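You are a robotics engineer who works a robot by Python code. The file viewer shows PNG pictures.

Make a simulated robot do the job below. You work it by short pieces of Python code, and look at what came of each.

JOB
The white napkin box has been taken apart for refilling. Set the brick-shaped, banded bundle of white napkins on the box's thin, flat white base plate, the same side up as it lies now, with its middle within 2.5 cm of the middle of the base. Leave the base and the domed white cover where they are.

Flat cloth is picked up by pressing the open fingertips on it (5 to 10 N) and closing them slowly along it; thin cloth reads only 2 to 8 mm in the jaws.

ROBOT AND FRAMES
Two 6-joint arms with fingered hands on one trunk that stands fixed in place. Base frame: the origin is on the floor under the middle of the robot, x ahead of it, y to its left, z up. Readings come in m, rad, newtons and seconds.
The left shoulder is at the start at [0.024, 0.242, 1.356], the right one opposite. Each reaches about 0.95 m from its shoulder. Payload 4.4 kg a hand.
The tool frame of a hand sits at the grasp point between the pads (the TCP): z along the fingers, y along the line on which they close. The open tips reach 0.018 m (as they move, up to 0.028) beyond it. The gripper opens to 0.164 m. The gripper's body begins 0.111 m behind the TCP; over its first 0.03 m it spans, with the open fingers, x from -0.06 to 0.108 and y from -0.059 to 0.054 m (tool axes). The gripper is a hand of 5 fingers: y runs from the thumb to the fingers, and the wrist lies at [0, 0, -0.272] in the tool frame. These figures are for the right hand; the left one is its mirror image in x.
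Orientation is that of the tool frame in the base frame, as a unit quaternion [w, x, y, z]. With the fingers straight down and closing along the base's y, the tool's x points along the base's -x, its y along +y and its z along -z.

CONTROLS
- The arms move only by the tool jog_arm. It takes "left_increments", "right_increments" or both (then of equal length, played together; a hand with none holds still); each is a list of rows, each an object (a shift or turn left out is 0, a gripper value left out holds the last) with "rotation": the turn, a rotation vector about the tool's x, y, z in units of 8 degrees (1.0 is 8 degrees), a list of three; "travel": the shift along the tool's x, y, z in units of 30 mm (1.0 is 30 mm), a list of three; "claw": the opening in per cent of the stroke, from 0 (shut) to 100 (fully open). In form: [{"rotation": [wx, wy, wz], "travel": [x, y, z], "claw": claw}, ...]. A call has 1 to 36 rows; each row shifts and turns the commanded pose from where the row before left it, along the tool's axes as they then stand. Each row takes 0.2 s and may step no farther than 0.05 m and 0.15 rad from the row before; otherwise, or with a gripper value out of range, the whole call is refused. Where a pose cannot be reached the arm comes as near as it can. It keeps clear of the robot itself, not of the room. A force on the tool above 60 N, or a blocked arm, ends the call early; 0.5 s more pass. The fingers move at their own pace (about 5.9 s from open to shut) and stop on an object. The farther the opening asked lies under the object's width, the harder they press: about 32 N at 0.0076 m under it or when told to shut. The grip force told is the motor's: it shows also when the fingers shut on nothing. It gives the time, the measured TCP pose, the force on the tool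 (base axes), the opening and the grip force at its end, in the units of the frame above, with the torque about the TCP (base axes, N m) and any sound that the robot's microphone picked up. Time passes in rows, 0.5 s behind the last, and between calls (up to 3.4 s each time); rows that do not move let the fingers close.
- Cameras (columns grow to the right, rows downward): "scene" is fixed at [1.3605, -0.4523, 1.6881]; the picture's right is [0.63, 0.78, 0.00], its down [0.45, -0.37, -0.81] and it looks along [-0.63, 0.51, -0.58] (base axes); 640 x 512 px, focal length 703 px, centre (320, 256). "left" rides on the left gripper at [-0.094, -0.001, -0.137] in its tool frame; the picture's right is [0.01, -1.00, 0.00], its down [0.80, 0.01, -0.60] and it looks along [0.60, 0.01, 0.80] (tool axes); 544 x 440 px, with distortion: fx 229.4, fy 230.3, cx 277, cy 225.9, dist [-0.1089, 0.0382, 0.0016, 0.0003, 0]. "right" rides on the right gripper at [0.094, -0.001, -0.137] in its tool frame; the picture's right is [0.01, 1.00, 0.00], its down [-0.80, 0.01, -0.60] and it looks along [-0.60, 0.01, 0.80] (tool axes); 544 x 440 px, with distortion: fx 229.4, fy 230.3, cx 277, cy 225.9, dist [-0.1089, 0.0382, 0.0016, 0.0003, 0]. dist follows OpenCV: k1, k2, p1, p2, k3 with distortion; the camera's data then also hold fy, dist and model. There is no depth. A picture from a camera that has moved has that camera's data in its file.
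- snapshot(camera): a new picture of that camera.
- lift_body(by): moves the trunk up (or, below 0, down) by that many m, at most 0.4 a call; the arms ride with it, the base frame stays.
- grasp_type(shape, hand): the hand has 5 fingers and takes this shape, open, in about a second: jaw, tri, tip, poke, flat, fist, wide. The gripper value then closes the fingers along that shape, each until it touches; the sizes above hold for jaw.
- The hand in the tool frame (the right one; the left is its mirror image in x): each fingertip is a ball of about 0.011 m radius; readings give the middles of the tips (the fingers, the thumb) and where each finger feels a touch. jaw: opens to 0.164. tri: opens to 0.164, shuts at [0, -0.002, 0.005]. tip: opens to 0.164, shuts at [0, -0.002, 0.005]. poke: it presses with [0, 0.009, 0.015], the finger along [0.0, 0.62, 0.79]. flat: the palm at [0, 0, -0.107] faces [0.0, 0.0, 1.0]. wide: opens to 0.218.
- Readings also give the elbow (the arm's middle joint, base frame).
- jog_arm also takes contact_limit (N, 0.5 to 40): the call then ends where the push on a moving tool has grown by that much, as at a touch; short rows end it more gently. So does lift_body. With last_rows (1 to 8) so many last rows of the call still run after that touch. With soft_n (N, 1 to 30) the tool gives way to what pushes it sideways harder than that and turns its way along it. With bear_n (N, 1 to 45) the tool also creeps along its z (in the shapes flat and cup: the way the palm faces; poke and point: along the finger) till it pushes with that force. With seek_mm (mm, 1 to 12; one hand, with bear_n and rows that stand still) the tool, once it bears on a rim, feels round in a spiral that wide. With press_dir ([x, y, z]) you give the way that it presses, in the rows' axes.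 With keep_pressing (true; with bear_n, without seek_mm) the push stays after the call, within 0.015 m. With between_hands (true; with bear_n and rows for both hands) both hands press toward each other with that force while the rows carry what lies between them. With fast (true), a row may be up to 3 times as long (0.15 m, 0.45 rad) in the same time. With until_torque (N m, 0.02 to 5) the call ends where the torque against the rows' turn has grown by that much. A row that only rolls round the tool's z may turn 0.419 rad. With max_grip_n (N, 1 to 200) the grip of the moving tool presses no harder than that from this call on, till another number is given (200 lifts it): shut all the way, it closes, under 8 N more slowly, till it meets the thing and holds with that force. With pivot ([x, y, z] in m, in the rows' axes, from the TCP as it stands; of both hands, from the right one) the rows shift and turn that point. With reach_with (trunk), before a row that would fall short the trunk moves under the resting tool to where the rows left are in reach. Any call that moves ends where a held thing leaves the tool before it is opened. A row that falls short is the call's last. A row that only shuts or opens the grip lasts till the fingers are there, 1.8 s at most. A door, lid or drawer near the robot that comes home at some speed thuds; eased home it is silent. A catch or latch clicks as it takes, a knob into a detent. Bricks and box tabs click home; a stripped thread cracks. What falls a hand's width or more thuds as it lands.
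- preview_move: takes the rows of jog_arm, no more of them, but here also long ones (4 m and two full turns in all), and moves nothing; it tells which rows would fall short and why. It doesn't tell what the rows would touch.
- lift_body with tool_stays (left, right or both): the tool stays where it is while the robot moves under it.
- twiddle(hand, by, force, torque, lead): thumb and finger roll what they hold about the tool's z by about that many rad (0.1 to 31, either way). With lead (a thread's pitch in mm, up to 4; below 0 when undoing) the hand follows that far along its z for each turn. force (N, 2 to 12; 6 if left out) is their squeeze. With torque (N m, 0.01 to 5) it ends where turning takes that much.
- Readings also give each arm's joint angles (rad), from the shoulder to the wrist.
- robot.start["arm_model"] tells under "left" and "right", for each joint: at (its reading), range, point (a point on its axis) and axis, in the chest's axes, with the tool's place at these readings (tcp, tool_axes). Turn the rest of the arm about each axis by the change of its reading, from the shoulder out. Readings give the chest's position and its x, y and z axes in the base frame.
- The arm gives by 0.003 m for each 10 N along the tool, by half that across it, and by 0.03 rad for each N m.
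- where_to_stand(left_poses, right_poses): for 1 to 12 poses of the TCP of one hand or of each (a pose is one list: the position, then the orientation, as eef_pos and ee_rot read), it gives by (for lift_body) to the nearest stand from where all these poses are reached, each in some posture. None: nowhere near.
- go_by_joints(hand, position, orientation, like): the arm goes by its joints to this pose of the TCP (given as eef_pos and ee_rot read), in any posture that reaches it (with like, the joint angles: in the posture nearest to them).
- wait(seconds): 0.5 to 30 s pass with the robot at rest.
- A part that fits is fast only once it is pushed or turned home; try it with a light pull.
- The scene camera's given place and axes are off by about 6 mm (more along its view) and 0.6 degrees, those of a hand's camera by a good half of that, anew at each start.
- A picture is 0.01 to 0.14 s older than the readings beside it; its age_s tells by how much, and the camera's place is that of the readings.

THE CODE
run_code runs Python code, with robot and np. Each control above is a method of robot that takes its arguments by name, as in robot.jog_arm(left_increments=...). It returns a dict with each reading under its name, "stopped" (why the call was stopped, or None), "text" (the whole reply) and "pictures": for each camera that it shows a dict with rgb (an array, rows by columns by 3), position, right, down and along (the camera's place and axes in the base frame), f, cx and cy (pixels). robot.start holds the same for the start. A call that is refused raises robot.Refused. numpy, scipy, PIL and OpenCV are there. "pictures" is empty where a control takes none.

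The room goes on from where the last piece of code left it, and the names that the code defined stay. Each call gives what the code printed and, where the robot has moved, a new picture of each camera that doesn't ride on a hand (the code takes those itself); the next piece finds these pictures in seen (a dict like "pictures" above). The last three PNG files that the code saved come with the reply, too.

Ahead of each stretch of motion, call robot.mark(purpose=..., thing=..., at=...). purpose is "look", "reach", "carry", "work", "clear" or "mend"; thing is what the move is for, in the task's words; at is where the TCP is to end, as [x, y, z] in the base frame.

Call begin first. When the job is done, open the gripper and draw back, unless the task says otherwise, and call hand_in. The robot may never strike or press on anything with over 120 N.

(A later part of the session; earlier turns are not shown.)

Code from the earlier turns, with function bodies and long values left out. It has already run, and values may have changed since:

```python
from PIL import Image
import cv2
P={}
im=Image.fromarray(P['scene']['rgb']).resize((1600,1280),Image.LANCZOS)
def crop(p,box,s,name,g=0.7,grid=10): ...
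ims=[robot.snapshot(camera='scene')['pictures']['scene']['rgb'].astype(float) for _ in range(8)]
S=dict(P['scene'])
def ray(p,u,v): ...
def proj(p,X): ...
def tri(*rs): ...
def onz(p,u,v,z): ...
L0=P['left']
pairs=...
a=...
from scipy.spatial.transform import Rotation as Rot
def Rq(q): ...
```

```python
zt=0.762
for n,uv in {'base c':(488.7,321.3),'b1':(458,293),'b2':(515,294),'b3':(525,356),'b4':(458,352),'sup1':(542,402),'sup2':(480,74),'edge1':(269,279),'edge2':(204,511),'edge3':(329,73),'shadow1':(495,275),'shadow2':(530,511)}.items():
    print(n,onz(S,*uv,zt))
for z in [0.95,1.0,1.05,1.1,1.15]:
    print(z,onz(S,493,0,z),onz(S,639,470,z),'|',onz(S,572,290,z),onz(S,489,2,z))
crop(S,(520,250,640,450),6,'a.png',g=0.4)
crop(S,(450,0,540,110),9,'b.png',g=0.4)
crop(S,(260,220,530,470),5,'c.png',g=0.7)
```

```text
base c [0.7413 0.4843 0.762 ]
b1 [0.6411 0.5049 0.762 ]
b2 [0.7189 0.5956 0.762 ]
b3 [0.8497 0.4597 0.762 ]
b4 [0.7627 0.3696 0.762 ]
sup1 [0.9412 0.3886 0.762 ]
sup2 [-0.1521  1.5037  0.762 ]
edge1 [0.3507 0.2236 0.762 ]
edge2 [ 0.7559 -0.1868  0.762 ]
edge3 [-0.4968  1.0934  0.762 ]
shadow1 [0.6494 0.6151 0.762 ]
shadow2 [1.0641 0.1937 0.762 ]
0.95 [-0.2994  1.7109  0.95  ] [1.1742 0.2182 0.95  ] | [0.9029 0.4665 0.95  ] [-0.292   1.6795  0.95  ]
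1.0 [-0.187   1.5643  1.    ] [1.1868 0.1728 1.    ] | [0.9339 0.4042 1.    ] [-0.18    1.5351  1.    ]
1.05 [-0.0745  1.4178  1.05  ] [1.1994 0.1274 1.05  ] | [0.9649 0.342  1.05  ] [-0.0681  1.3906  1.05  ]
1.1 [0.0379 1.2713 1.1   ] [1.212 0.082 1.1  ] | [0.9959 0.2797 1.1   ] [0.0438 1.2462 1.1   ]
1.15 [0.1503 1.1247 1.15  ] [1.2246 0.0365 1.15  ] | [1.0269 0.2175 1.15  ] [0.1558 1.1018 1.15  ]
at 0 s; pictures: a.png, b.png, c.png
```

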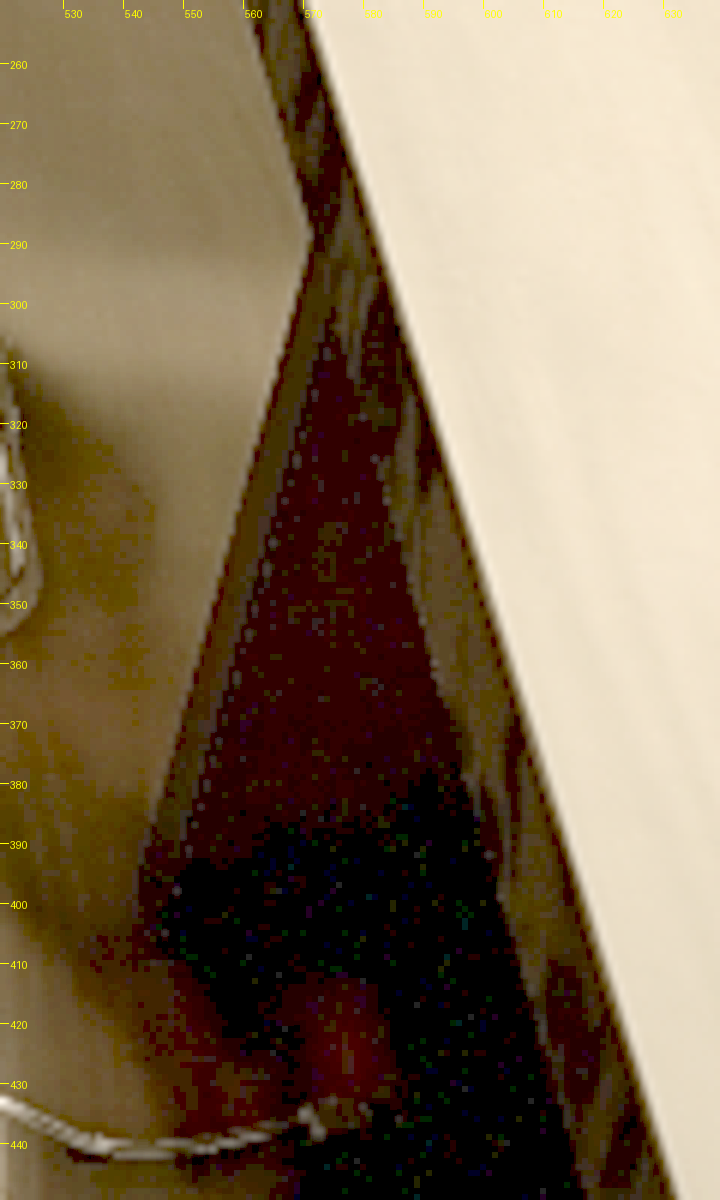

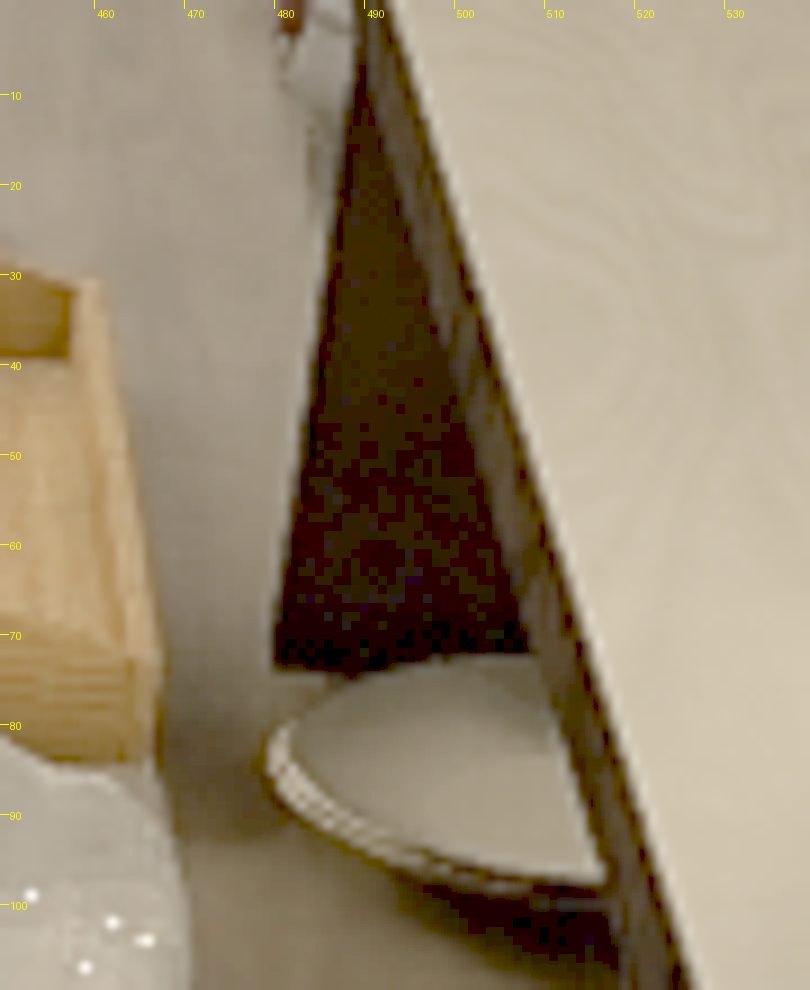

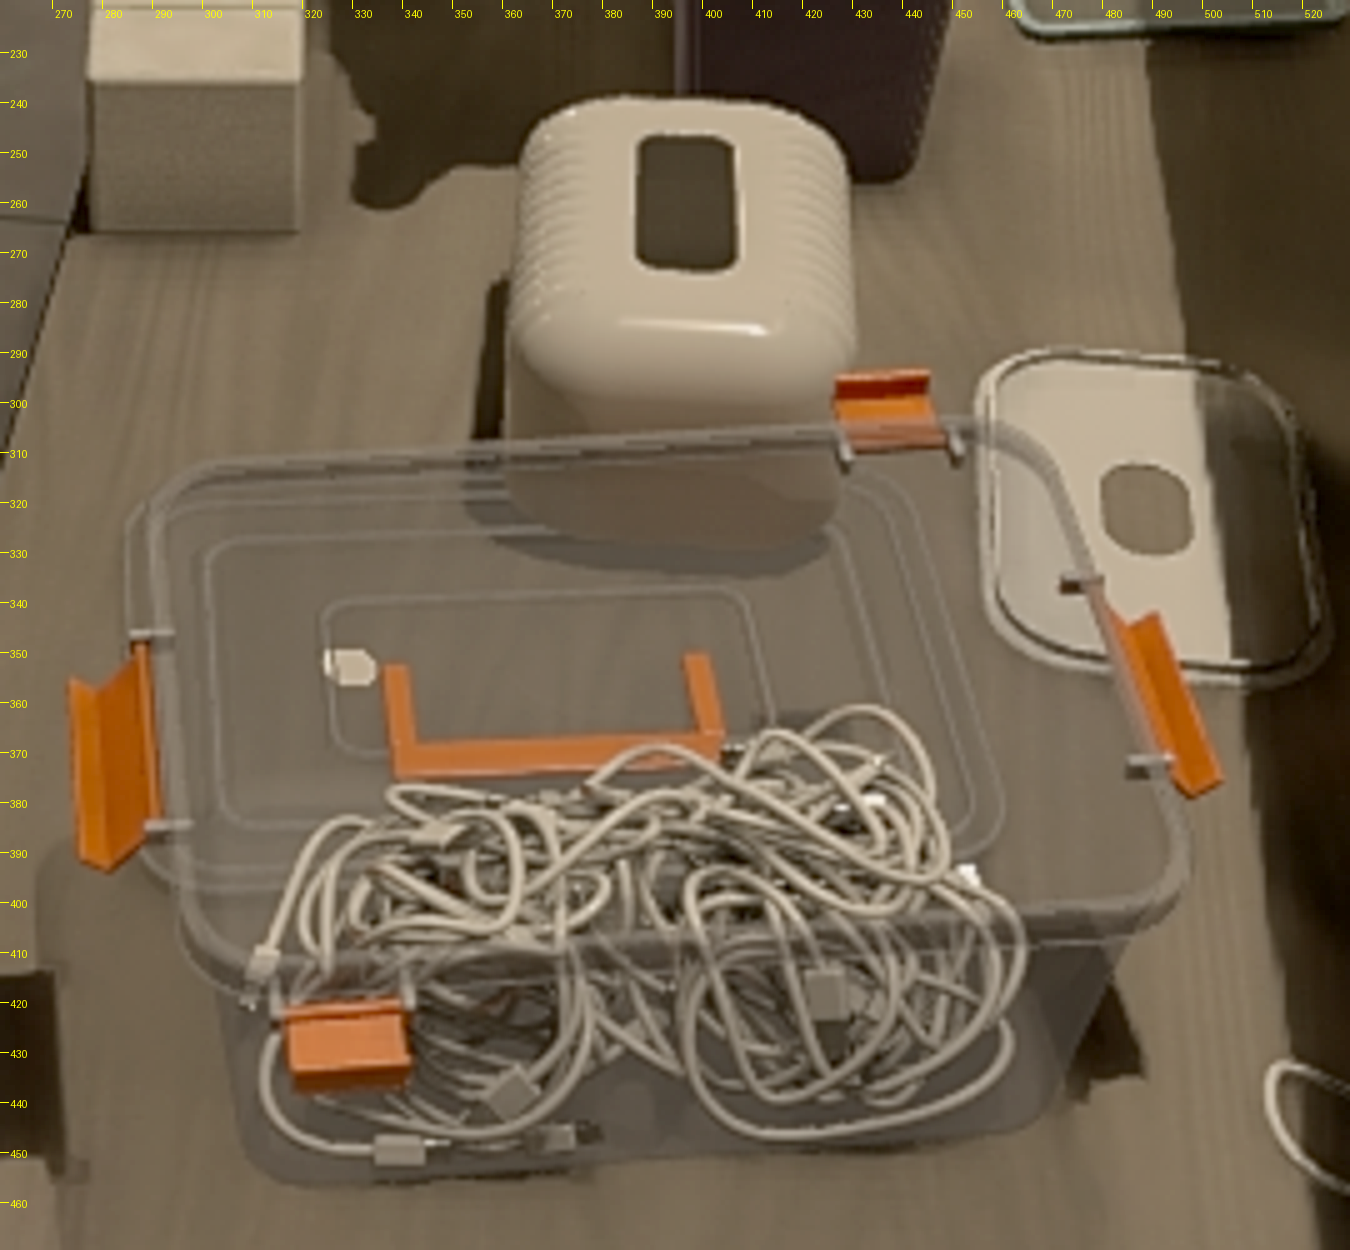

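```python
from scipy.optimize import least_squares
AM=robot.start['arm_model']['left']
at=np.array(AM['at']);pts=np.array(AM['point']);axs=np.array(AM['axis']);rng=np.array(AM['range'])
C0=np.array(robot.start['chest position']);CA=np.array(robot.start['chest axes']).T
def fk(q,dz=0,C=None,A=None):
    C=C0+[0,0,dz] if C is None else C; A=CA if A is None else A
    R=np.eye(3);t=np.zeros(3);J=[]
    for i in range(7):
        J.append(R@pts[i]+t)
        if i==2: continue
        Ri=Rot.from_rotvec(axs[i]/np.linalg.norm(axs[i])*(q[i]-at[i])).as_matrix()
        t=R@(pts[i]-Ri@pts[i])+t;R=R@Ri
    return A@(R@np.array(AM['tcp'])+t)+C, A@R@np.array(AM['tool_axes']).T, np.array(J)@A.T+C
print(fk(at))
idx=[0,1,3,4,5,6]
def ik(p,R,dz=0,q0=at):
    def f(x):
        q=np.zeros(7);q[idx]=x
        P_,R_,_=fk(q,dz)
        return np.r_[P_-p,0.3*Rot.from_matrix(R_@R.T).as_rotvec()]
    s=least_squares(f,np.clip(np.array(q0)[idx],rng[idx,0]+1e-4,rng[idx,1]-1e-4),bounds=(rng[idx,0],rng[idx,1]))
    q=np.zeros(7);q[idx]=s.x
    return q,np.linalg.norm(s.fun)
def graspR(yaw,al,be):
    # yaw: direction of long axis l (deg); s = l+90
    l=np.array([np.cos(np.radians(yaw)),np.sin(np.radians(yaw)),0]);s=np.array([-l[1],l[0],0])
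    R0=np.stack([-l,s,[0,0,-1]],1)
    return R0@Rot.from_euler('y',-be,degrees=True).as_matrix()@Rot.from_euler('x',-al,degrees=True).as_matrix()
print(graspR(-46,15,30))
pb=np.array([0.291,0.352,0.82]);pp=np.array([0.741,0.484,0.825])
for al,be in [(8,35),(10,25),(10,35),(15,15),(15,25),(15,35),(20,10),(20,20),(25,15)]:
  for dz in [-0.1,-0.16,-0.22]:
    q1,e1=ik(pb,graspR(-39.3,al,be),dz);q2,e2=ik(pp,graspR(-46,al,be),dz)
    print(al,be,dz,'pick',q1[idx].round(2),round(e1,3),fk(q1,dz)[2][3].round(2),'place',q2[idx].round(2),round(e2,3),fk(q2,dz)[2][3].round(2))
```

```text
(array([0.4049, 0.5013, 0.9641]), array([[-0.9999,  0.0007,  0.0039],
       [ 0.0007,  1.    ,  0.0006],
       [-0.0039,  0.0006, -1.    ]]), array([[0.0199, 0.1703, 1.3554],
       [0.0224, 0.2422, 1.3555],
       [0.0316, 0.3334, 1.3022],
       [0.0836, 0.5452, 1.1811],
       [0.1922, 0.5485, 1.1889],
       [0.4039, 0.5011, 1.2361],
       [0.404 , 0.5011, 1.1811]]))
[[-0.6016  0.6049  0.5217]
 [ 0.623   0.7641 -0.1676]
 [-0.5     0.2241 -0.8365]]
8 35 -0.1 pick [-0.74  1.14  2.36  0.79 -0.66  1.47] 0.0 [-0.13  0.55  1.15] place [ 0.99  0.67  0.18  1.11 -1.05  0.1 ] 0.008 [0.33 0.41 1.15]
8 35 -0.16 pick [-0.99  1.93  2.46 -0.23 -0.41  2.99] 0.007 [0.04 0.58 1.29] place [ 0.92  0.72  0.46  1.07 -1.2   0.3 ] 0.0 [0.31 0.43 1.08]
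8 35 -0.22 pick [-0.85  1.95  2.51  0.06 -0.46  2.8 ] 0.053 [0.04 0.58 1.24] place [ 0.91  0.77  0.64  1.06 -1.32  0.44] 0.0 [0.3  0.44 1.03]
10 25 -0.1 pick [-0.6   1.    2.43  0.71 -1.07  1.48] 0.0 [-0.12  0.53  1.1 ] place [ 1.05  0.63  0.18  0.85 -1.05  0.25] 0.004 [0.34 0.39 1.16]
10 25 -0.16 pick [-0.94  2.19  2.51  0.01 -0.52  3.  ] 0.003 [0.11 0.55 1.34] place [ 0.96  0.68  0.51  0.82 -1.26  0.43] 0.0 [0.32 0.41 1.09]
10 25 -0.22 pick [-0.61  1.98  2.51  0.82 -0.6   2.25] 0.043 [0.06 0.57 1.26] place [ 0.97  0.72  0.65  0.82 -1.39  0.51] 0.0 [0.32 0.42 1.04]
10 35 -0.1 pick [-0.75  1.09  2.38  0.71 -0.69  1.49] 0.0 [-0.14  0.54  1.14] place [ 0.99  0.66  0.18  1.11 -1.02  0.11] 0.001 [0.33 0.41 1.15]
10 35 -0.16 pick [-1.    1.93  2.49 -0.25 -0.47  3.  ] 0.004 [0.04 0.58 1.29] place [ 0.85  0.72  0.59  1.06 -1.19  0.38] 0.0 [0.3  0.43 1.06]
10 35 -0.22 pick [-0.88  1.96  2.51 -0.04 -0.48  2.89] 0.052 [0.05 0.58 1.24] place [ 0.86  0.77  0.74  1.05 -1.3   0.49] 0.0 [0.29 0.45 1.01]
15 15 -0.1 pick [-0.44  0.67  2.49  0.47 -1.56  1.32] 0.0 [-0.1   0.45  1.  ] place [ 0.98  0.57  0.4   0.56 -1.13  0.48] 0.0 [0.34 0.38 1.14]
15 15 -0.16 pick [-0.36  1.07  2.51  0.78 -1.47  1.61] 0.025 [-0.05  0.55  1.03] place [ 0.95  0.62  0.64  0.56 -1.32  0.57] 0.0 [0.33 0.4  1.07]
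15 15 -0.22 pick [-0.63  2.39  2.51  0.83 -0.5   2.53] 0.039 [0.14 0.5  1.35] place [ 0.98  0.66  0.74  0.57 -1.45  0.6 ] 0.0 [0.33 0.4  1.03]
15 25 -0.1 pick [-0.61  0.86  2.47  0.54 -1.15  1.45] 0.0 [-0.14  0.5   1.06] place [ 0.85  0.62  0.57  0.78 -1.1   0.46] 0.0 [0.31 0.41 1.1 ]
15 25 -0.16 pick [-0.68  1.48  2.51  0.64 -0.83  1.94] 0.022 [-0.05  0.59  1.18] place [ 0.83  0.67  0.76  0.78 -1.25  0.56] 0.0 [0.3  0.42 1.05]
15 25 -0.22 pick [-0.68  2.05  2.51  0.6  -0.58  2.47] 0.051 [0.07 0.56 1.27] place [ 0.86  0.72  0.86  0.79 -1.37  0.63] 0.0 [0.3  0.43 1.01]
15 35 -0.1 pick [-0.76  0.96  2.42  0.55 -0.77  1.5 ] 0.0 [-0.17  0.51  1.11] place [ 0.76  0.66  0.62  1.03 -1.02  0.37] 0.0 [0.28 0.42 1.09]
15 35 -0.16 pick [-0.92  1.65  2.51  0.07 -0.54  2.49] 0.008 [-0.04  0.59  1.24] place [ 0.74  0.72  0.81  1.   -1.14  0.52] 0.0 [0.27 0.44 1.03]
15 35 -0.22 pick [-0.94  1.94  2.51 -0.21 -0.55  3.  ] 0.052 [0.04 0.58 1.24] place [ 0.76  0.77  0.92  1.   -1.25  0.61] 0.0 [0.27 0.45 0.99]
20 10 -0.1 pick [-0.4   0.38  2.51  0.18 -1.74  1.08] 0.0 [-0.1   0.37  0.94] place [ 0.91  0.53  0.59  0.39 -1.18  0.61] 0.0 [0.33 0.37 1.11]
20 10 -0.16 pick [-0.22  0.67  2.51  0.48 -1.88  1.35] 0.035 [-0.03  0.46  0.92] place [ 0.9   0.57  0.76  0.4  -1.35  0.64] 0.0 [0.32 0.39 1.05]
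20 10 -0.22 pick [-0.06  1.07  2.51  0.94 -1.83  1.68] 0.056 [0.03 0.55 0.97] place [ 0.94  0.61  0.85  0.42 -1.48  0.66] 0.0 [0.33 0.39 1.01]
20 20 -0.1 pick [-0.55  0.6   2.51  0.35 -1.4   1.29] 0.001 [-0.14  0.43  1.  ] place [ 0.79  0.59  0.74  0.6  -1.12  0.6 ] 0.0 [0.3  0.4  1.08]
20 20 -0.16 pick [-0.49  1.09  2.51  0.64 -1.26  1.64] 0.039 [-0.08  0.55  1.05] place [ 0.79  0.63  0.88  0.61 -1.27  0.66] 0.0 [0.29 0.41 1.03]
20 20 -0.22 pick [-0.73  2.36  2.51  0.45 -0.54  2.83] 0.058 [0.14 0.51 1.33] place [ 0.84  0.68  0.97  0.62 -1.39  0.7 ] 0.0 [0.3  0.42 0.99]
25 15 -0.1 pick [-0.51  0.31  2.51  0.09 -1.54  1.04] 0.007 [-0.14  0.34  0.95] place [ 0.76  0.54  0.83  0.41 -1.14  0.69] 0.0 [0.29 0.39 1.07]
25 15 -0.16 pick [-0.34  0.63  2.51  0.36 -1.69  1.32] 0.049 [-0.07  0.45  0.92] place [ 0.77  0.59  0.96  0.43 -1.29  0.73] 0.0 [0.29 0.4  1.02]
25 15 -0.22 pick [-0.21  1.27  2.51  0.9  -1.51  1.75] 0.075 [0.   0.58 1.03] place [ 0.82  0.63  1.04  0.46 -1.42  0.75] 0.0 [0.3  0.41 0.98]
at 0 s; pictures: none, as the robot has not moved
```

```python
def onx(p,u,v,x):
    o,d=ray(p,u,v);return o+d*(x-o[0])/d[0]
tr=np.array(robot.start['right_eef_pos'])
for n,uv,x in [('tip',(195.5,391.5),0.7047),('dip',(193,385),0.7047),('pip',(184,365.5),0.7147),('mcp',(150,346),0.7047),('ttip',(52.5,437),0.662),('tip j',(67,401),0.676),('tbase',(75,360),0.662)]:
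    X=onx(S,*uv,x)-tr;print(n,X[1],-X[2])
crop(S,(130,320,220,410),12,'a.png')
crop(L0,(0,0,320,280),4,'b.png',grid=20)
crop(L0,(280,0,544,140),5,'c.png',grid=20)
def q4(R):
    q=Rot.from_matrix(R).as_quat();return [q[3],q[0],q[1],q[2]]
for al,be in [(0,30),(5,30),(5,40),(8,25),(8,35),(10,20),(10,30),(12,20),(12,30),(15,15),(15,25)]:
    a=list(pb)+q4(graspR(-39.3,al,be));b=list(pp+[0,0,-0.01])+q4(graspR(-46,al,be))
    r1=robot.where_to_stand(left_poses=[b]);r2=robot.where_to_stand(left_poses=[a,b])
    print(al,be,r1['text'][:150],'||',r2['text'][:150])
```

```text
tip 0.09331199845276694 0.008563427105610755
dip 0.09098849490162869 -0.006004856797089175
pip 0.07765138219881224 -0.0597630841566803
mcp 0.04007633948115469 -0.10992621824649507
ttip -0.09717650653749788 0.002582675926950495
tip j -0.06984266097031022 -0.05881540006152841
tbase -0.04361445159937588 -0.1040395560520817
0 30 by: None || by: None
5 30 by: -0.5 || by: None
5 40 by: -0.4 || by: None
8 25 by: -0.4 || by: None
8 35 by: -0.4 || by: None
10 20 by: -0.4 || by: None
10 30 by: -0.4 || by: None
12 20 by: -0.4 || by: None
12 30 by: -0.4 || by: None
15 15 by: -0.4 || by: None
15 25 by: -0.4 || by: None
at 0 s; pictures: scene, a.png, b.png, c.png
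```

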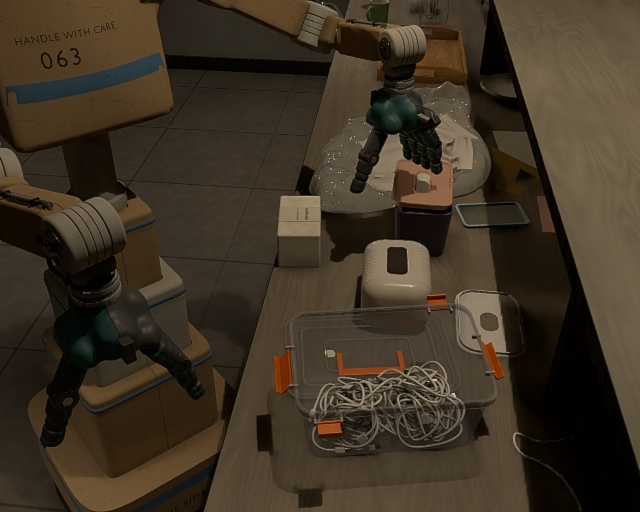

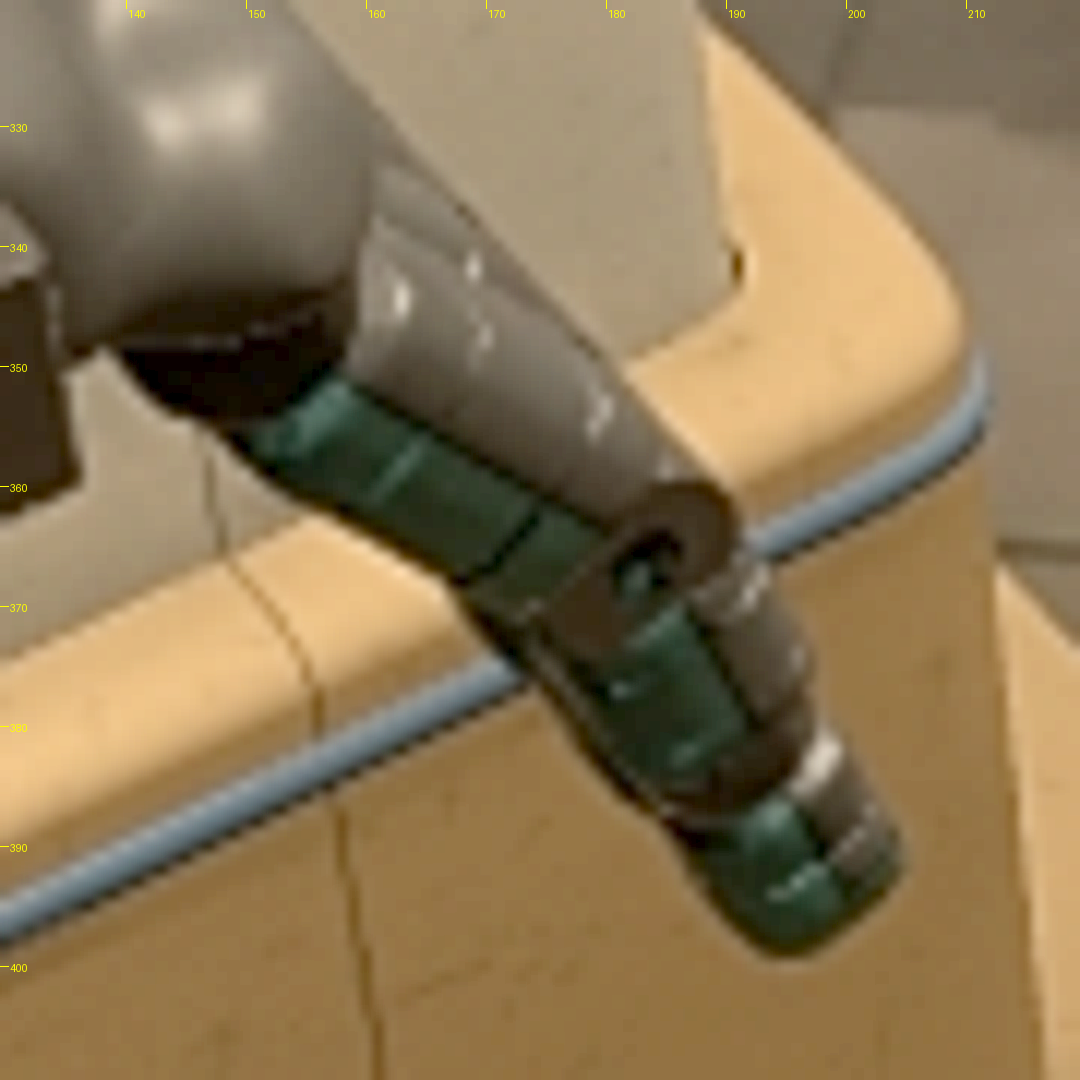

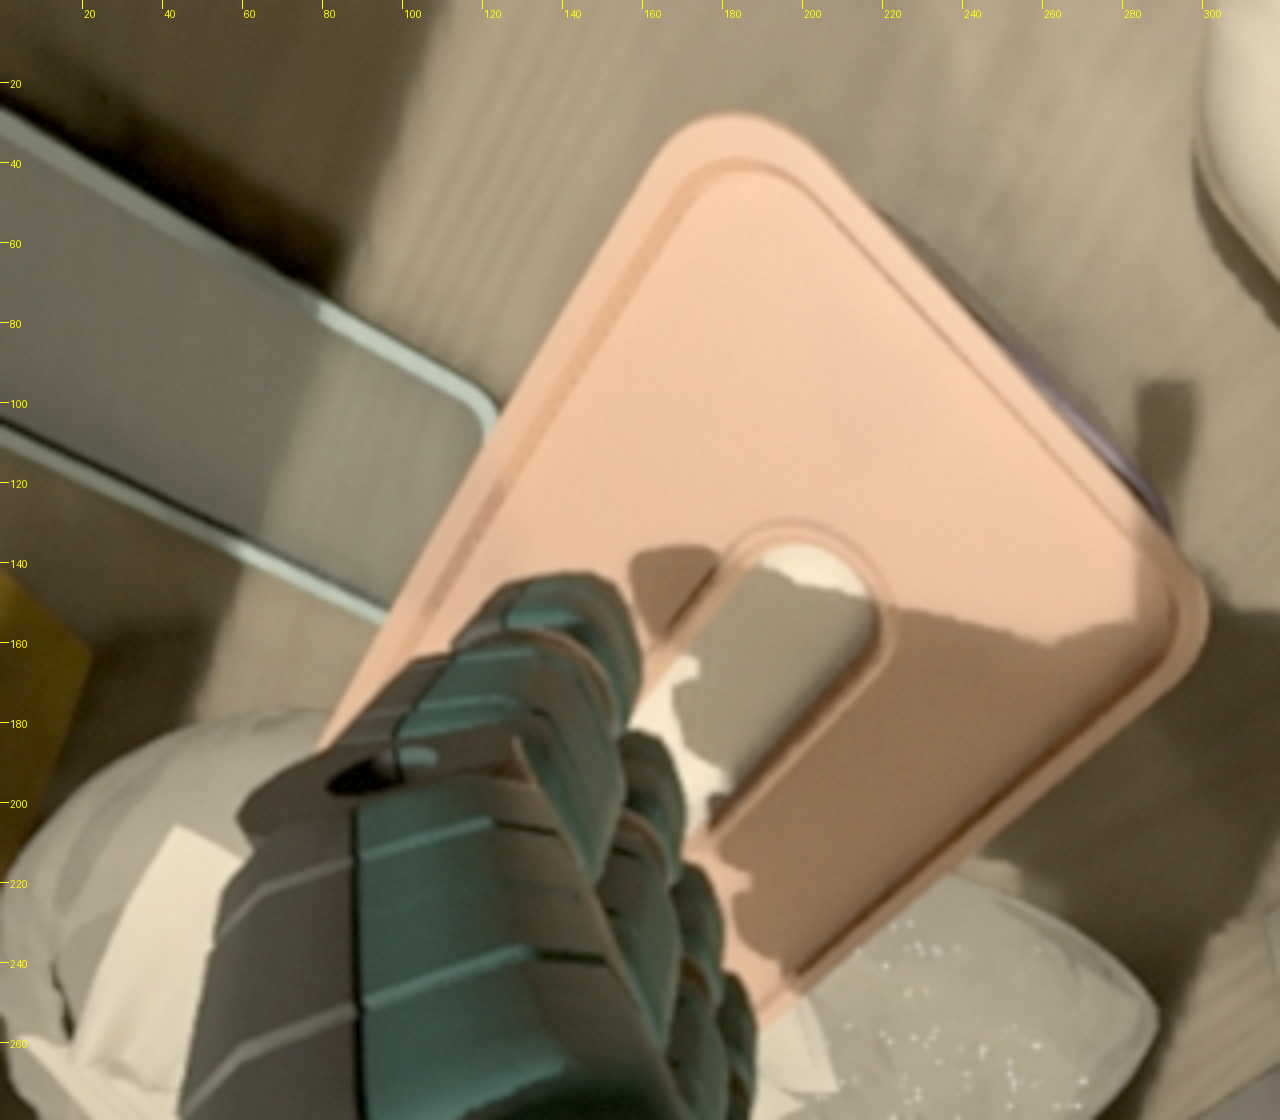

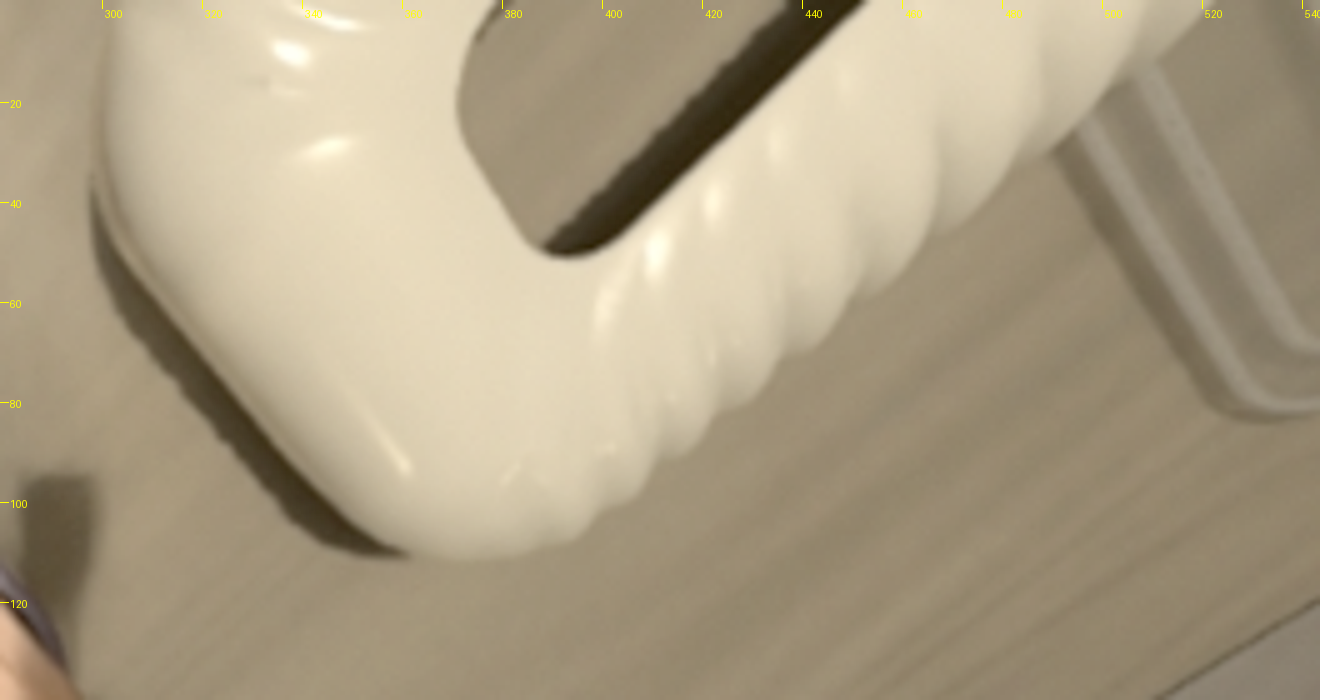

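```python
def rows_between(p0,R0,wps):
    rows=[];p=np.array(p0,float);R=R0
    for w in wps:
        p1,R1=w[0],w[1]
        row={'travel':list(R.T@(np.array(p1)-p)/0.03),'rotation':list(Rot.from_matrix(R.T@R1).as_rotvec()/np.radians(8))}
        if len(w)>2 and w[2] is not None: row['claw']=float(w[2])
        rows.append(row);p=np.array(p1);R=R1
    return rows
p0=np.array(robot.start['left_eef_pos']);R0=Rq(robot.start['left_ee_rot']).as_matrix()
for al,be in [(5,35),(8,25),(10,20),(10,30),(12,20),(15,15),(15,25),(25,20)]:
    for dz in [0.1,0.2]:
        r=robot.preview_move(left_increments=rows_between(p0,R0,[(pp+[0,0,dz],graspR(-46,al,be))]))
        print(al,be,dz,r['text'][:400].replace('\n',' | '))
for d in [0,0.03,0.06,0.09,0.12,0.15,0.2]:
    u=np.array([0.948,0.319,0])
    print(d,[robot.where_to_stand(left_poses=[list(pp-d*u)+q4(graspR(-46,al,be))])['text'] for al,be in [(0,0),(0,20),(10,20),(20,20),(35,15)]])
```

```text
5 35 0.1 left hand would fall short: row 1 (row 1: the arm is stretched; short by 0.019 m and 0.052 rad; the last pose is in reach with the trunk moved by -0.1 m; with reach_with the robot looks for a place from which the rows are in reach) | left fingertips at the last pose, as now bent (base frame): [[0.83, 0.522, 0.954], [0.813, 0.539, 0.937], [0.797, 0.555, 0.921], [0.781, 0.573, 0.904], [0.674, 0.41, 0.
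5 35 0.2 every row is in reach | left fingertips at the last pose, as now bent (base frame): [[0.83, 0.522, 1.054], [0.813, 0.539, 1.037], [0.797, 0.555, 1.021], [0.781, 0.572, 1.004], [0.674, 0.41, 1.018]]
8 25 0.1 left hand would fall short: row 1 (row 1: the arm is stretched; short by 0.011 m and 0.035 rad; the last pose is in reach with the trunk moved by -0.05 m; with reach_with the robot looks for a place from which the rows are in reach) | left fingertips at the last pose, as now bent (base frame): [[0.831, 0.52, 0.952], [0.813, 0.539, 0.94], [0.795, 0.557, 0.928], [0.777, 0.576, 0.916], [0.675, 0.41, 0.
8 25 0.2 every row is in reach | left fingertips at the last pose, as now bent (base frame): [[0.831, 0.52, 1.052], [0.813, 0.539, 1.04], [0.795, 0.557, 1.028], [0.777, 0.576, 1.016], [0.675, 0.41, 1.012]]
10 20 0.1 left hand would fall short: row 1 (row 1: the arm is stretched; short by 0.006 m and 0.017 rad; the last pose is in reach with the trunk moved by -0.05 m; with reach_with the robot looks for a place from which the rows are in reach) | left fingertips at the last pose, as now bent (base frame): [[0.831, 0.519, 0.952], [0.812, 0.539, 0.942], [0.794, 0.558, 0.932], [0.775, 0.578, 0.922], [0.675, 0.411,
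10 20 0.2 every row is in reach | left fingertips at the last pose, as now bent (base frame): [[0.831, 0.519, 1.052], [0.812, 0.539, 1.042], [0.794, 0.558, 1.032], [0.775, 0.577, 1.022], [0.675, 0.411, 1.009]]
10 30 0.1 every row is in reach | left fingertips at the last pose, as now bent (base frame): [[0.828, 0.523, 0.958], [0.811, 0.541, 0.943], [0.794, 0.558, 0.929], [0.776, 0.576, 0.915], [0.678, 0.409, 0.91]]
10 30 0.2 every row is in reach | left fingertips at the last pose, as now bent (base frame): [[0.828, 0.523, 1.058], [0.811, 0.541, 1.043], [0.794, 0.558, 1.029], [0.776, 0.576, 1.015], [0.677, 0.408, 1.01]]
12 20 0.1 every row is in reach | left fingertips at the last pose, as now bent (base frame): [[0.83, 0.52, 0.955], [0.811, 0.539, 0.945], [0.793, 0.558, 0.935], [0.774, 0.578, 0.925], [0.677, 0.411, 0.905]]
12 20 0.2 every row is in reach | left fingertips at the last pose, as now bent (base frame): [[0.83, 0.52, 1.055], [0.811, 0.539, 1.045], [0.793, 0.558, 1.035], [0.774, 0.578, 1.025], [0.677, 0.41, 1.005]]
15 15 0.1 every row is in reach | left fingertips at the last pose, as now bent (base frame): [[0.83, 0.519, 0.956], [0.811, 0.539, 0.949], [0.792, 0.558, 0.941], [0.773, 0.578, 0.934], [0.677, 0.412, 0.9]]
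15 15 0.2 every row is in reach | left fingertips at the last pose, as now bent (base frame): [[0.83, 0.518, 1.056], [0.811, 0.539, 1.049], [0.792, 0.558, 1.041], [0.773, 0.578, 1.034], [0.677, 0.412, 1.0]]
15 25 0.1 every row is in reach | left fingertips at the last pose, as now bent (base frame): [[0.827, 0.522, 0.962], [0.808, 0.541, 0.95], [0.791, 0.56, 0.938], [0.772, 0.579, 0.926], [0.68, 0.409, 0.902]]
15 25 0.2 every row is in reach | left fingertips at the last pose, as now bent (base frame): [[0.826, 0.522, 1.062], [0.808, 0.541, 1.05], [0.791, 0.56, 1.038], [0.772, 0.579, 1.026], [0.68, 0.409, 1.002]]
25 20 0.1 every row is in reach | left fingertips at the last pose, as now bent (base frame): [[0.822, 0.521, 0.974], [0.803, 0.541, 0.964], [0.784, 0.56, 0.954], [0.765, 0.579, 0.945], [0.687, 0.411, 0.886]]
25 20 0.2 every row is in reach | left fingertips at the last pose, as now bent (base frame): [[0.822, 0.521, 1.074], [0.803, 0.541, 1.064], [0.784, 0.56, 1.054], [0.765, 0.579, 1.045], [0.687, 0.411, 0.986]]
0 ['by: None', 'by: None', 'by: -0.4', 'by: -0.4', 'by: -0.4']
0.03 ['by: None', 'by: None', 'by: -0.4', 'by: -0.4', 'by: -0.3']
0.06 ['by: None', 'by: -0.4', 'by: -0.4', 'by: -0.3', 'by: -0.2']
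0.09 ['by: None', 'by: -0.4', 'by: -0.4', 'by: -0.2', 'by: -0.1']
0.12 ['by: -0.2', 'by: -0.4', 'by: -0.3', 'by: -0.1', 'by: -0.1']
0.15 ['by: -0.2', 'by: -0.3', 'by: -0.2', 'by: -0.1', 'by: 0.0']
0.2 ['by: -0.1', 'by: -0.1', 'by: -0.1', 'by: 0.0', 'by: 0.0']
at 0 s; pictures: scene
```

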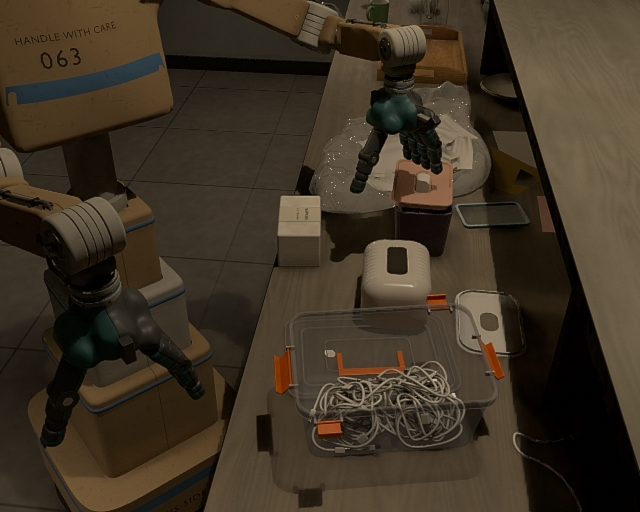

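```python
def adj(p,d):
    q=dict(p);M=np.stack([p['right'],p['down'],p['along']],1)
    q['position']=p['position']+M@d[:3];M2=M@Rot.from_rotvec(d[3:6]).as_matrix()
    q['right'],q['down'],q['along']=M2.T;return q
TL=np.array(robot.start['left_eef_pos'])+Rq(robot.start['left_ee_rot']).apply(robot.start['left_fingertips'])
TR=np.array(robot.start['right_eef_pos'])+Rq(robot.start['right_ee_rot']).apply(robot.start['right_fingertips'])
known=[(TL[0],(435.8,168.3)),(TL[1],(425.5,163)),(TL[2],(416.5,158.7)),(TL[3],(407.5,154)),(TL[4],(356.5,186.5)),(TR[3],(195.8,391.3)),(TR[4],(52.8,436.5))]
def corners(b):
    cx,cy,zt,yaw,L,W,H=b;l=np.array([np.cos(yaw),np.sin(yaw),0]);s=np.array([-l[1],l[0],0]);c=np.array([cx,cy,zt]);o={}
    for k,(a,e) in {'FR':(-1,1),'NR':(1,1),'NL':(1,-1),'FL':(-1,-1)}.items():
        o['b'+k]=c+a*l*L/2+e*s*W/2;o[k]=o['b'+k]+[0,0,H]
    return o
obsS={'FR':(320,195.1),'NR':(320.2,236),'NL':(276.5,235.9),'FL':(280,195),'bNR':(319.8,265.7),'bNL':(278,265.7)}
obsL={'FR':(321.5,262.3),'NR':(413.7,186.5),'NL':(449,223.7),'FL':(359.5,286),'bNR':(387,162.7),'bFR':(315.8,227.5)}
views=[(L0,obsL)]
tabpairs=[((455.5,203.5),(125.5,102))]
def res(x):
    ds,dl,b=x[:6],x[6:12],x[12:19];Sa=adj(S,ds);c=corners(b);r=[]
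    r+=list(ds/np.array([.005,.005,.009,.007,.007,.007]));r+=list(dl/np.array([.003,.003,.004,.004,.004,.004]))
    for X,uv in known: r+=list((proj(Sa,X)[0]-uv)/1.0)
    for k,uv in obsS.items(): r+=list((proj(Sa,c[k])[0]-uv)/0.5)
    for V,ob in views:
        Va=adj(V,dl)
        for k,uv in ob.items(): r+=list((proj(Va,c[k])[0]-uv)/0.8)
    return np.array(r)
x0=np.r_[np.zeros(12),0.291,0.352,0.762,np.radians(-39),0.16,0.092,0.085]
sol=least_squares(res,x0,x_scale=0.01);x=sol.x
print(x[:6],x[6:12],x[12:],np.degrees(x[15]));print(sol.fun.round(1))
print(np.sqrt(np.diag(np.linalg.inv(sol.jac.T@sol.jac)))[12:])
Sa=adj(S,x[:6]);La=adj(L0,x[6:12]);zt=x[14]
e1=onz(Sa,204,511,zt);e3=onz(Sa,329,73,zt);tdir=(e1-e3)/np.linalg.norm(e1-e3);ndir=np.array([-tdir[1],tdir[0],0]);print(tdir,ndir)
def nt(X): return np.array([X@ndir,X@tdir,X[2]])
for n,uv in {'base c':(488.7,321.3),'sup1':(542,402),'sup2':(480,74),'edge1':(269,279),'shadow1':(495,275),'dome bottom near':(395,329),'dome bottom R':(427,318),'dome bottom L':(361,316),'bin b NR':(468,443),'bin b NL':(310,455),'pink bNR':(442,254)}.items():
    X=onz(Sa,*uv,zt);print(n,X,nt(X))
for n,a,b in [('dome slot far',(396.5,246.5),(378,37)),('pink slot near',(422,192.5),(207,137)),('pink NL',(392,200),(302,153)),('teal FL',(455.5,204.5),(124.5,103))]:
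    X,e=tri(ray(Sa,*a),ray(La,*b));print(n,X,nt(X),e)
for z in [0.86,0.88,0.9,0.92,0.94]:
    print(z,[nt(onz(Sa,*uv,z))[:2] for uv in [(468,303),(502,400),(290,313),(297,412),(436,294),(503,376)]])
```

```text
[ 0.0006 -0.0017  0.003   0.     -0.0028 -0.0079] [-0.0009 -0.0012 -0.0009  0.0011 -0.0012 -0.0009] [ 0.2879  0.3508  0.7649 -0.6713  0.1661  0.0934  0.0822] -38.46212158211921
[ 0.1 -0.3  0.3  0.  -0.4 -1.1 -0.3 -0.4 -0.2  0.3 -0.3 -0.2 -0.6  0.
  0.   0.1  0.4 -0.1  0.3 -0.1 -0.1 -0.7 -0.5  0.2  0.7  0.3 -0.1  1.
 -0.1 -1.6  0.2 -1.6 -0.1  1.   0.4  0.8 -0.5  0.6  0.  -0.4 -0.   0.2
 -0.5  0.1  0.3 -1.3  1.3 -1.1 -1.4  2.5]
[0.003  0.0022 0.0028 0.0048 0.0014 0.0009 0.001 ]
[ 0.7044 -0.7098  0.    ] [0.7098 0.7044 0.    ]
base c [0.7365 0.4845 0.7649] [0.864  0.1748 0.7649]
sup1 [0.9365 0.3906 0.7649] [0.9399 0.3824 0.7649]
sup2 [-0.1642  1.4984  0.7649] [ 0.9389 -1.1793  0.7649]
edge1 [0.3507 0.22   0.7649] [0.4039 0.0909 0.7649]
shadow1 [0.6436 0.6147 0.7649] [0.8898 0.017  0.7649]
dome bottom near [0.637  0.3213 0.7649] [0.6785 0.2207 0.7649]
dome bottom R [0.6528 0.3948 0.7649] [0.7415 0.1795 0.7649]
dome bottom L [0.5659 0.2947 0.7649] [0.6093 0.1894 0.7649]
bin b NR [0.9167 0.2206 0.7649] [0.806  0.4891 0.7649]
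bin b NL [0.7743 0.0017 0.7649] [0.5508 0.5442 0.7649]
pink bNR [0.5173 0.5819 0.7649] [ 0.7771 -0.0487  0.7649]
dome slot far [0.5285 0.4205 0.861 ] [0.6713 0.0738 0.861 ] [np.float64(0.0003250414849946656), np.float64(0.0003250414849947144)]
pink slot near [0.4578 0.5625 0.9054] [ 0.7212 -0.0768  0.9054] [np.float64(0.0015827666550641394), np.float64(0.0015827666550642587)]
pink NL [0.4439 0.4843 0.9084] [ 0.6562 -0.0311  0.9084] [np.float64(0.0010498310263214582), np.float64(0.001049831026321535)]
teal FL [0.4806 0.6556 0.8518] [ 0.8029 -0.1268  0.8518] [np.float64(0.002575778611265468), np.float64(0.0025757786112654744)]
0.86 [array([0.8076, 0.2404]), array([0.8476, 0.4777]), array([0.4845, 0.3086]), array([0.5305, 0.5409]), array([0.7492, 0.2207]), array([0.8542, 0.424 ])]
0.88 [array([0.8038, 0.2654]), array([0.8428, 0.497 ]), array([0.4884, 0.3319]), array([0.5333, 0.5586]), array([0.7467, 0.2462]), array([0.8492, 0.4446])]
0.9 [array([0.7999, 0.2905]), array([0.838 , 0.5163]), array([0.4924, 0.3553]), array([0.5362, 0.5764]), array([0.7442, 0.2717]), array([0.8442, 0.4652])]
0.92 [array([0.796 , 0.3155]), array([0.8331, 0.5356]), array([0.4963, 0.3787]), array([0.539 , 0.5941]), array([0.7418, 0.2972]), array([0.8392, 0.4858])]
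0.94 [array([0.7921, 0.3405]), array([0.8283, 0.5549]), array([0.5002, 0.4021]), array([0.5418, 0.6119]), array([0.7393, 0.3227]), array([0.8342, 0.5064])]
at 0 s; pictures: none, as the robot has not moved
```

```python
from scipy.spatial.transform import Slerp
from scipy.interpolate import CubicSpline, PchipInterpolator
AL,BE=9,22
B=x[12:19].copy()
def grasp_pose(c,ztop,yaw):
    R=graspR(yaw,AL,BE)
    return np.array([c[0],c[1],ztop-0.043])-R@np.array([0,-0.0015,0.014]),R
pg,Rg=grasp_pose(B[:2],B[2]+B[6],np.degrees(B[3]))
pl,Rl=grasp_pose([0.7365,0.4845],B[2]+B[6]+0.003,-46.5)
print(pg,pl)
for dz in [0.12,0.14,0.16,0.18]:
    for ex in [0,0.005,0.01,0.015]:
        r=robot.preview_move(left_increments=rows_between(p0,R0,[(pl+[0,0,dz]+ex*ndir,Rl)]))
        print(dz,ex,r['text'][:95].replace('\n',' | '))
def bez(cps,u):
    cps=[np.array(c,float) for c in cps]
    while len(cps)>1: cps=[a*(1-u)+b*u for a,b in zip(cps,cps[1:])]
    return cps[0]
def ease(u): return u*u*(3-2*u)
def slerp(Ra,Rb,u): return Ra@Rot.from_rotvec(u*Rot.from_matrix(Ra.T@Rb).as_rotvec()).as_matrix()
lg=np.array([np.cos(B[3]),np.sin(B[3]),0]);sg=np.array([-lg[1],lg[0],0])
pre=pg+[0,0,0.088]+0.02*lg+0.005*sg
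N=13
wps=[(bez([p0,p0+[0.0,-0.08,0.01],pre+[0.04,0.025,0.04],pre],ease(i/N)),slerp(R0,Rg,ease(i/N)),None) for i in range(1,N+1)]
q=at;tips=np.array(robot.start['left_fingertips'])
for p,R,_ in wps:
    q,e=ik(p-[0.0076,0.0033,-0.0047],R,0,q);T=p+tips@R.T
    print(p.round(3),q[idx].round(2),round(e,3),'pinky',nt(T[3]).round(3),'thumb s,l,z',np.round([(T[4,:2]-B[:2])@sg[:2],(T[4,:2]-B[:2])@lg[:2],T[4,2]],3),fk(q)[2][3].round(2))
rows=rows_between(p0,R0,wps)
print(robot.preview_move(left_increments=rows+rows_between(pre,Rg,[(pg,Rg)]))['text'])
```

```text
[0.2834 0.3535 0.8172] [0.7324 0.4878 0.8202]
0.12 0 every row is in reach | left fingertips at the last pose, as now bent (base frame): [[0.823, 0.52
0.12 0.005 left hand would fall short: row 1 (row 1: the arm is stretched; short by 0.003 m and 0.0 rad; t
0.12 0.01 left hand would fall short: row 1 (row 1: the arm is stretched; short by 0.008 m and 0.017 rad;
0.12 0.015 left hand would fall short: row 1 (row 1: the arm is stretched; short by 0.014 m and 0.035 rad;
0.14 0 every row is in reach | left fingertips at the last pose, as now bent (base frame): [[0.823, 0.52
0.14 0.005 every row is in reach | left fingertips at the last pose, as now bent (base frame): [[0.826, 0.52
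0.14 0.01 every row is in reach | left fingertips at the last pose, as now bent (base frame): [[0.83, 0.53,
0.14 0.015 left hand would fall short: row 1 (row 1: the arm is stretched; short by 0.008 m and 0.017 rad;
0.16 0 every row is in reach | left fingertips at the last pose, as now bent (base frame): [[0.823, 0.52
0.16 0.005 every row is in reach | left fingertips at the last pose, as now bent (base frame): [[0.826, 0.52
0.16 0.01 every row is in reach | left fingertips at the last pose, as now bent (base frame): [[0.83, 0.53,
0.16 0.015 left hand would fall short: row 1 (row 1: the arm is stretched; short by 0.003 m and 0.0 rad; t
0.18 0 every row is in reach | left fingertips at the last pose, as now bent (base frame): [[0.823, 0.52
0.18 0.005 every row is in reach | left fingertips at the last pose, as now bent (base frame): [[0.826, 0.52
0.18 0.01 every row is in reach | left fingertips at the last pose, as now bent (base frame): [[0.83, 0.53,
0.18 0.015 every row is in reach | left fingertips at the last pose, as now bent (base frame): [[0.834, 0.53
[0.412 0.501 0.96 ] [ 0.12  1.03  1.79  1.07 -1.79  1.79] 0.0 pinky [ 0.682 -0.162  0.953] thumb s,l,z [0.118 0.064 0.957] [0.08 0.54 1.18]
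[0.412 0.49  0.961] [ 0.11  1.03  1.83  1.06 -1.78  1.79] 0.0 pinky [ 0.677 -0.153  0.953] thumb s,l,z [0.107 0.068 0.958] [0.08 0.54 1.18]
[0.409 0.474 0.962] [ 0.08  1.03  1.9   1.06 -1.76  1.79] 0.0 pinky [ 0.668 -0.142  0.953] thumb s,l,z [0.09  0.072 0.958] [0.07 0.54 1.18]
[0.403 0.454 0.961] [ 0.04  1.02  1.98  1.04 -1.73  1.79] 0.0 pinky [ 0.656 -0.129  0.951] thumb s,l,z [0.069 0.075 0.957] [0.06 0.54 1.17]
[0.393 0.434 0.959] [-0.01  1.02  2.08  1.02 -1.69  1.79] 0.0 pinky [ 0.64  -0.118  0.948] thumb s,l,z [0.044 0.074 0.954] [0.05 0.54 1.17]
[0.38  0.414 0.954] [-0.08  1.01  2.17  0.98 -1.63  1.77] 0.0 pinky [ 0.623 -0.108  0.943] thumb s,l,z [0.017 0.07  0.948] [0.03 0.54 1.17]
[0.364 0.395 0.947] [-0.16  1.    2.25  0.93 -1.57  1.73] 0.0 pinky [ 0.605 -0.101  0.936] thumb s,l,z [-0.01   0.063  0.94 ] [0.   0.54 1.16]
[0.348 0.379 0.939] [-0.25  0.97  2.32  0.87 -1.51  1.68] 0.0 pinky [ 0.588 -0.096  0.928] thumb s,l,z [-0.034  0.054  0.929] [-0.02  0.53  1.16]
[0.333 0.366 0.93 ] [-0.33  0.94  2.37  0.8  -1.44  1.61] 0.0 pinky [ 0.573 -0.092  0.919] thumb s,l,z [-0.055  0.044  0.918] [-0.05  0.53  1.15]
[0.32  0.357 0.92 ] [-0.4   0.9   2.4   0.74 -1.38  1.54] 0.0 pinky [ 0.561 -0.089  0.91 ] thumb s,l,z [-0.071  0.035  0.907] [-0.08  0.52  1.15]
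[0.31  0.35  0.913] [-0.46  0.87  2.42  0.7  -1.33  1.46] 0.0 pinky [ 0.553 -0.088  0.903] thumb s,l,z [-0.082  0.028  0.897] [-0.1   0.51  1.15]
[0.304 0.346 0.907] [-0.5   0.84  2.42  0.68 -1.29  1.41] 0.0 pinky [ 0.547 -0.086  0.898] thumb s,l,z [-0.089  0.023  0.891] [-0.11  0.5   1.14]
[0.302 0.345 0.905] [-0.51  0.83  2.42  0.67 -1.28  1.39] 0.0 pinky [ 0.546 -0.086  0.896] thumb s,l,z [-0.091  0.021  0.888] [-0.11  0.5   1.14]
every row is in reach
left fingertips at the last pose, as now bent (base frame): [[0.368, 0.401, 0.843], [0.347, 0.418, 0.833], [0.327, 0.434, 0.822], [0.306, 0.451, 0.811], [0.227, 0.273, 0.802]]
at 0 s; pictures: scene
```

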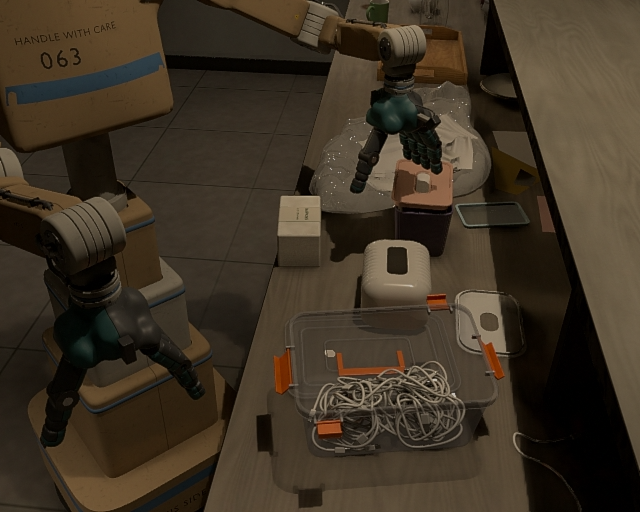

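```python
robot.mark(purpose='reach',thing='banded bundle of white napkins',at=[float(v) for v in pg])
r=robot.jog_arm(left_increments=rows);print(r['text'])
cp,cR=pre.copy(),Rg.copy()
print(cp,q4(cR))
L1=robot.snapshot(camera='left')['pictures']['left'];S1=robot.snapshot(camera='scene')['pictures']['scene'];r1=r
print({k:proj(adj(L1,x[6:12]),v)[0].round(1) for k,v in corners(B).items()})
crop(L1,(0,0,544,440),2,'a.png',grid=20);crop(L1,(170,40,400,340),5,'b.png');crop(S1,(240,100,400,280),7,'c.png')
T1=np.array(r['left_eef_pos'])+Rq(r['left_ee_rot']).apply(r['left_fingertips']);print(proj(Sa,T1))
```

```text
time_s: 3.9
left_eef_pos: [0.2996, 0.3415, 0.9088]
left_ee_rot: [0.204, 0.308, 0.929, 0.011]
left_wrist_force: [-0.3, -1.4, 0.1]
left_moment: [0.03, 0.04, 0.01]
left_grip_width: 0.1639
left_grasp_force: 0.0
left_shape: jaw
left_fingertips: [[-0.0432, 0.0927, 0.0062], [-0.0139, 0.0925, 0.0056], [0.0137, 0.0933, 0.0063], [0.0432, 0.094, 0.0068], [0.0003, -0.0972, 0.0028]]
left_joint angles: [-0.508, 0.822, 0.0, 2.426, 0.661, -1.29, 1.391]
left_elbow: [-0.1173, 0.4932, 1.1377]
right_eef_pos: [0.6613, -0.2419, 0.9598]
right_ee_rot: [0.0, 0.0, 1.0, -0.002]
right_wrist_force: [0.6, -0.1, 0.2]
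right_moment: [0.04, 0.02, -0.02]
right_grip_width: 0.1639
right_grasp_force: 0.1
right_shape: jaw
right_fingertips: [[0.0429, 0.0932, 0.0076], [0.0141, 0.092, 0.0076], [-0.014, 0.0924, 0.0065], [-0.0429, 0.0929, 0.0069], [-0.0006, -0.0956, 0.0039]]
right_joint angles: [0.916, 0.239, 0.0, 0.963, 0.272, -1.85, -1.443]
right_elbow: [0.3393, -0.2726, 1.1739]
left joints allow a turn about the tool's z of: [4.363, -1.571]
trunk travel left (down, up): [-0.607, 0.134]
chest position: [0.008, 0.0024, 1.3549]
chest axes: [[1.0, 0.0, -0.0086], [0.0, 1.0, -0.0014], [0.0086, 0.0014, 1.0]]
[0.3021 0.345  0.9052] [np.float64(0.2049740240985577), np.float64(0.30819493089577565), np.float64(0.9289242304633812), np.float64(0.010065191156009849)]
{'bFR': array([259.8, 260.6]), 'FR': array([243.6, 289.3]), 'bNR': array([263.9, 140.8]), 'NR': array([245.9, 131.7]), 'bNL': array([337.5, 144. ]), 'NL': array([346.9, 135.4]), 'bFL': array([324.4, 267.6]), 'FL': array([327.6, 299.8])}
[[342.0384 193.3024]
 [341.4267 190.9985]
 [341.4029 189.4042]
 [341.2932 187.662 ]
 [254.8551 202.183 ]]
at 4 s; pictures: scene, a.png, b.png, c.png
```

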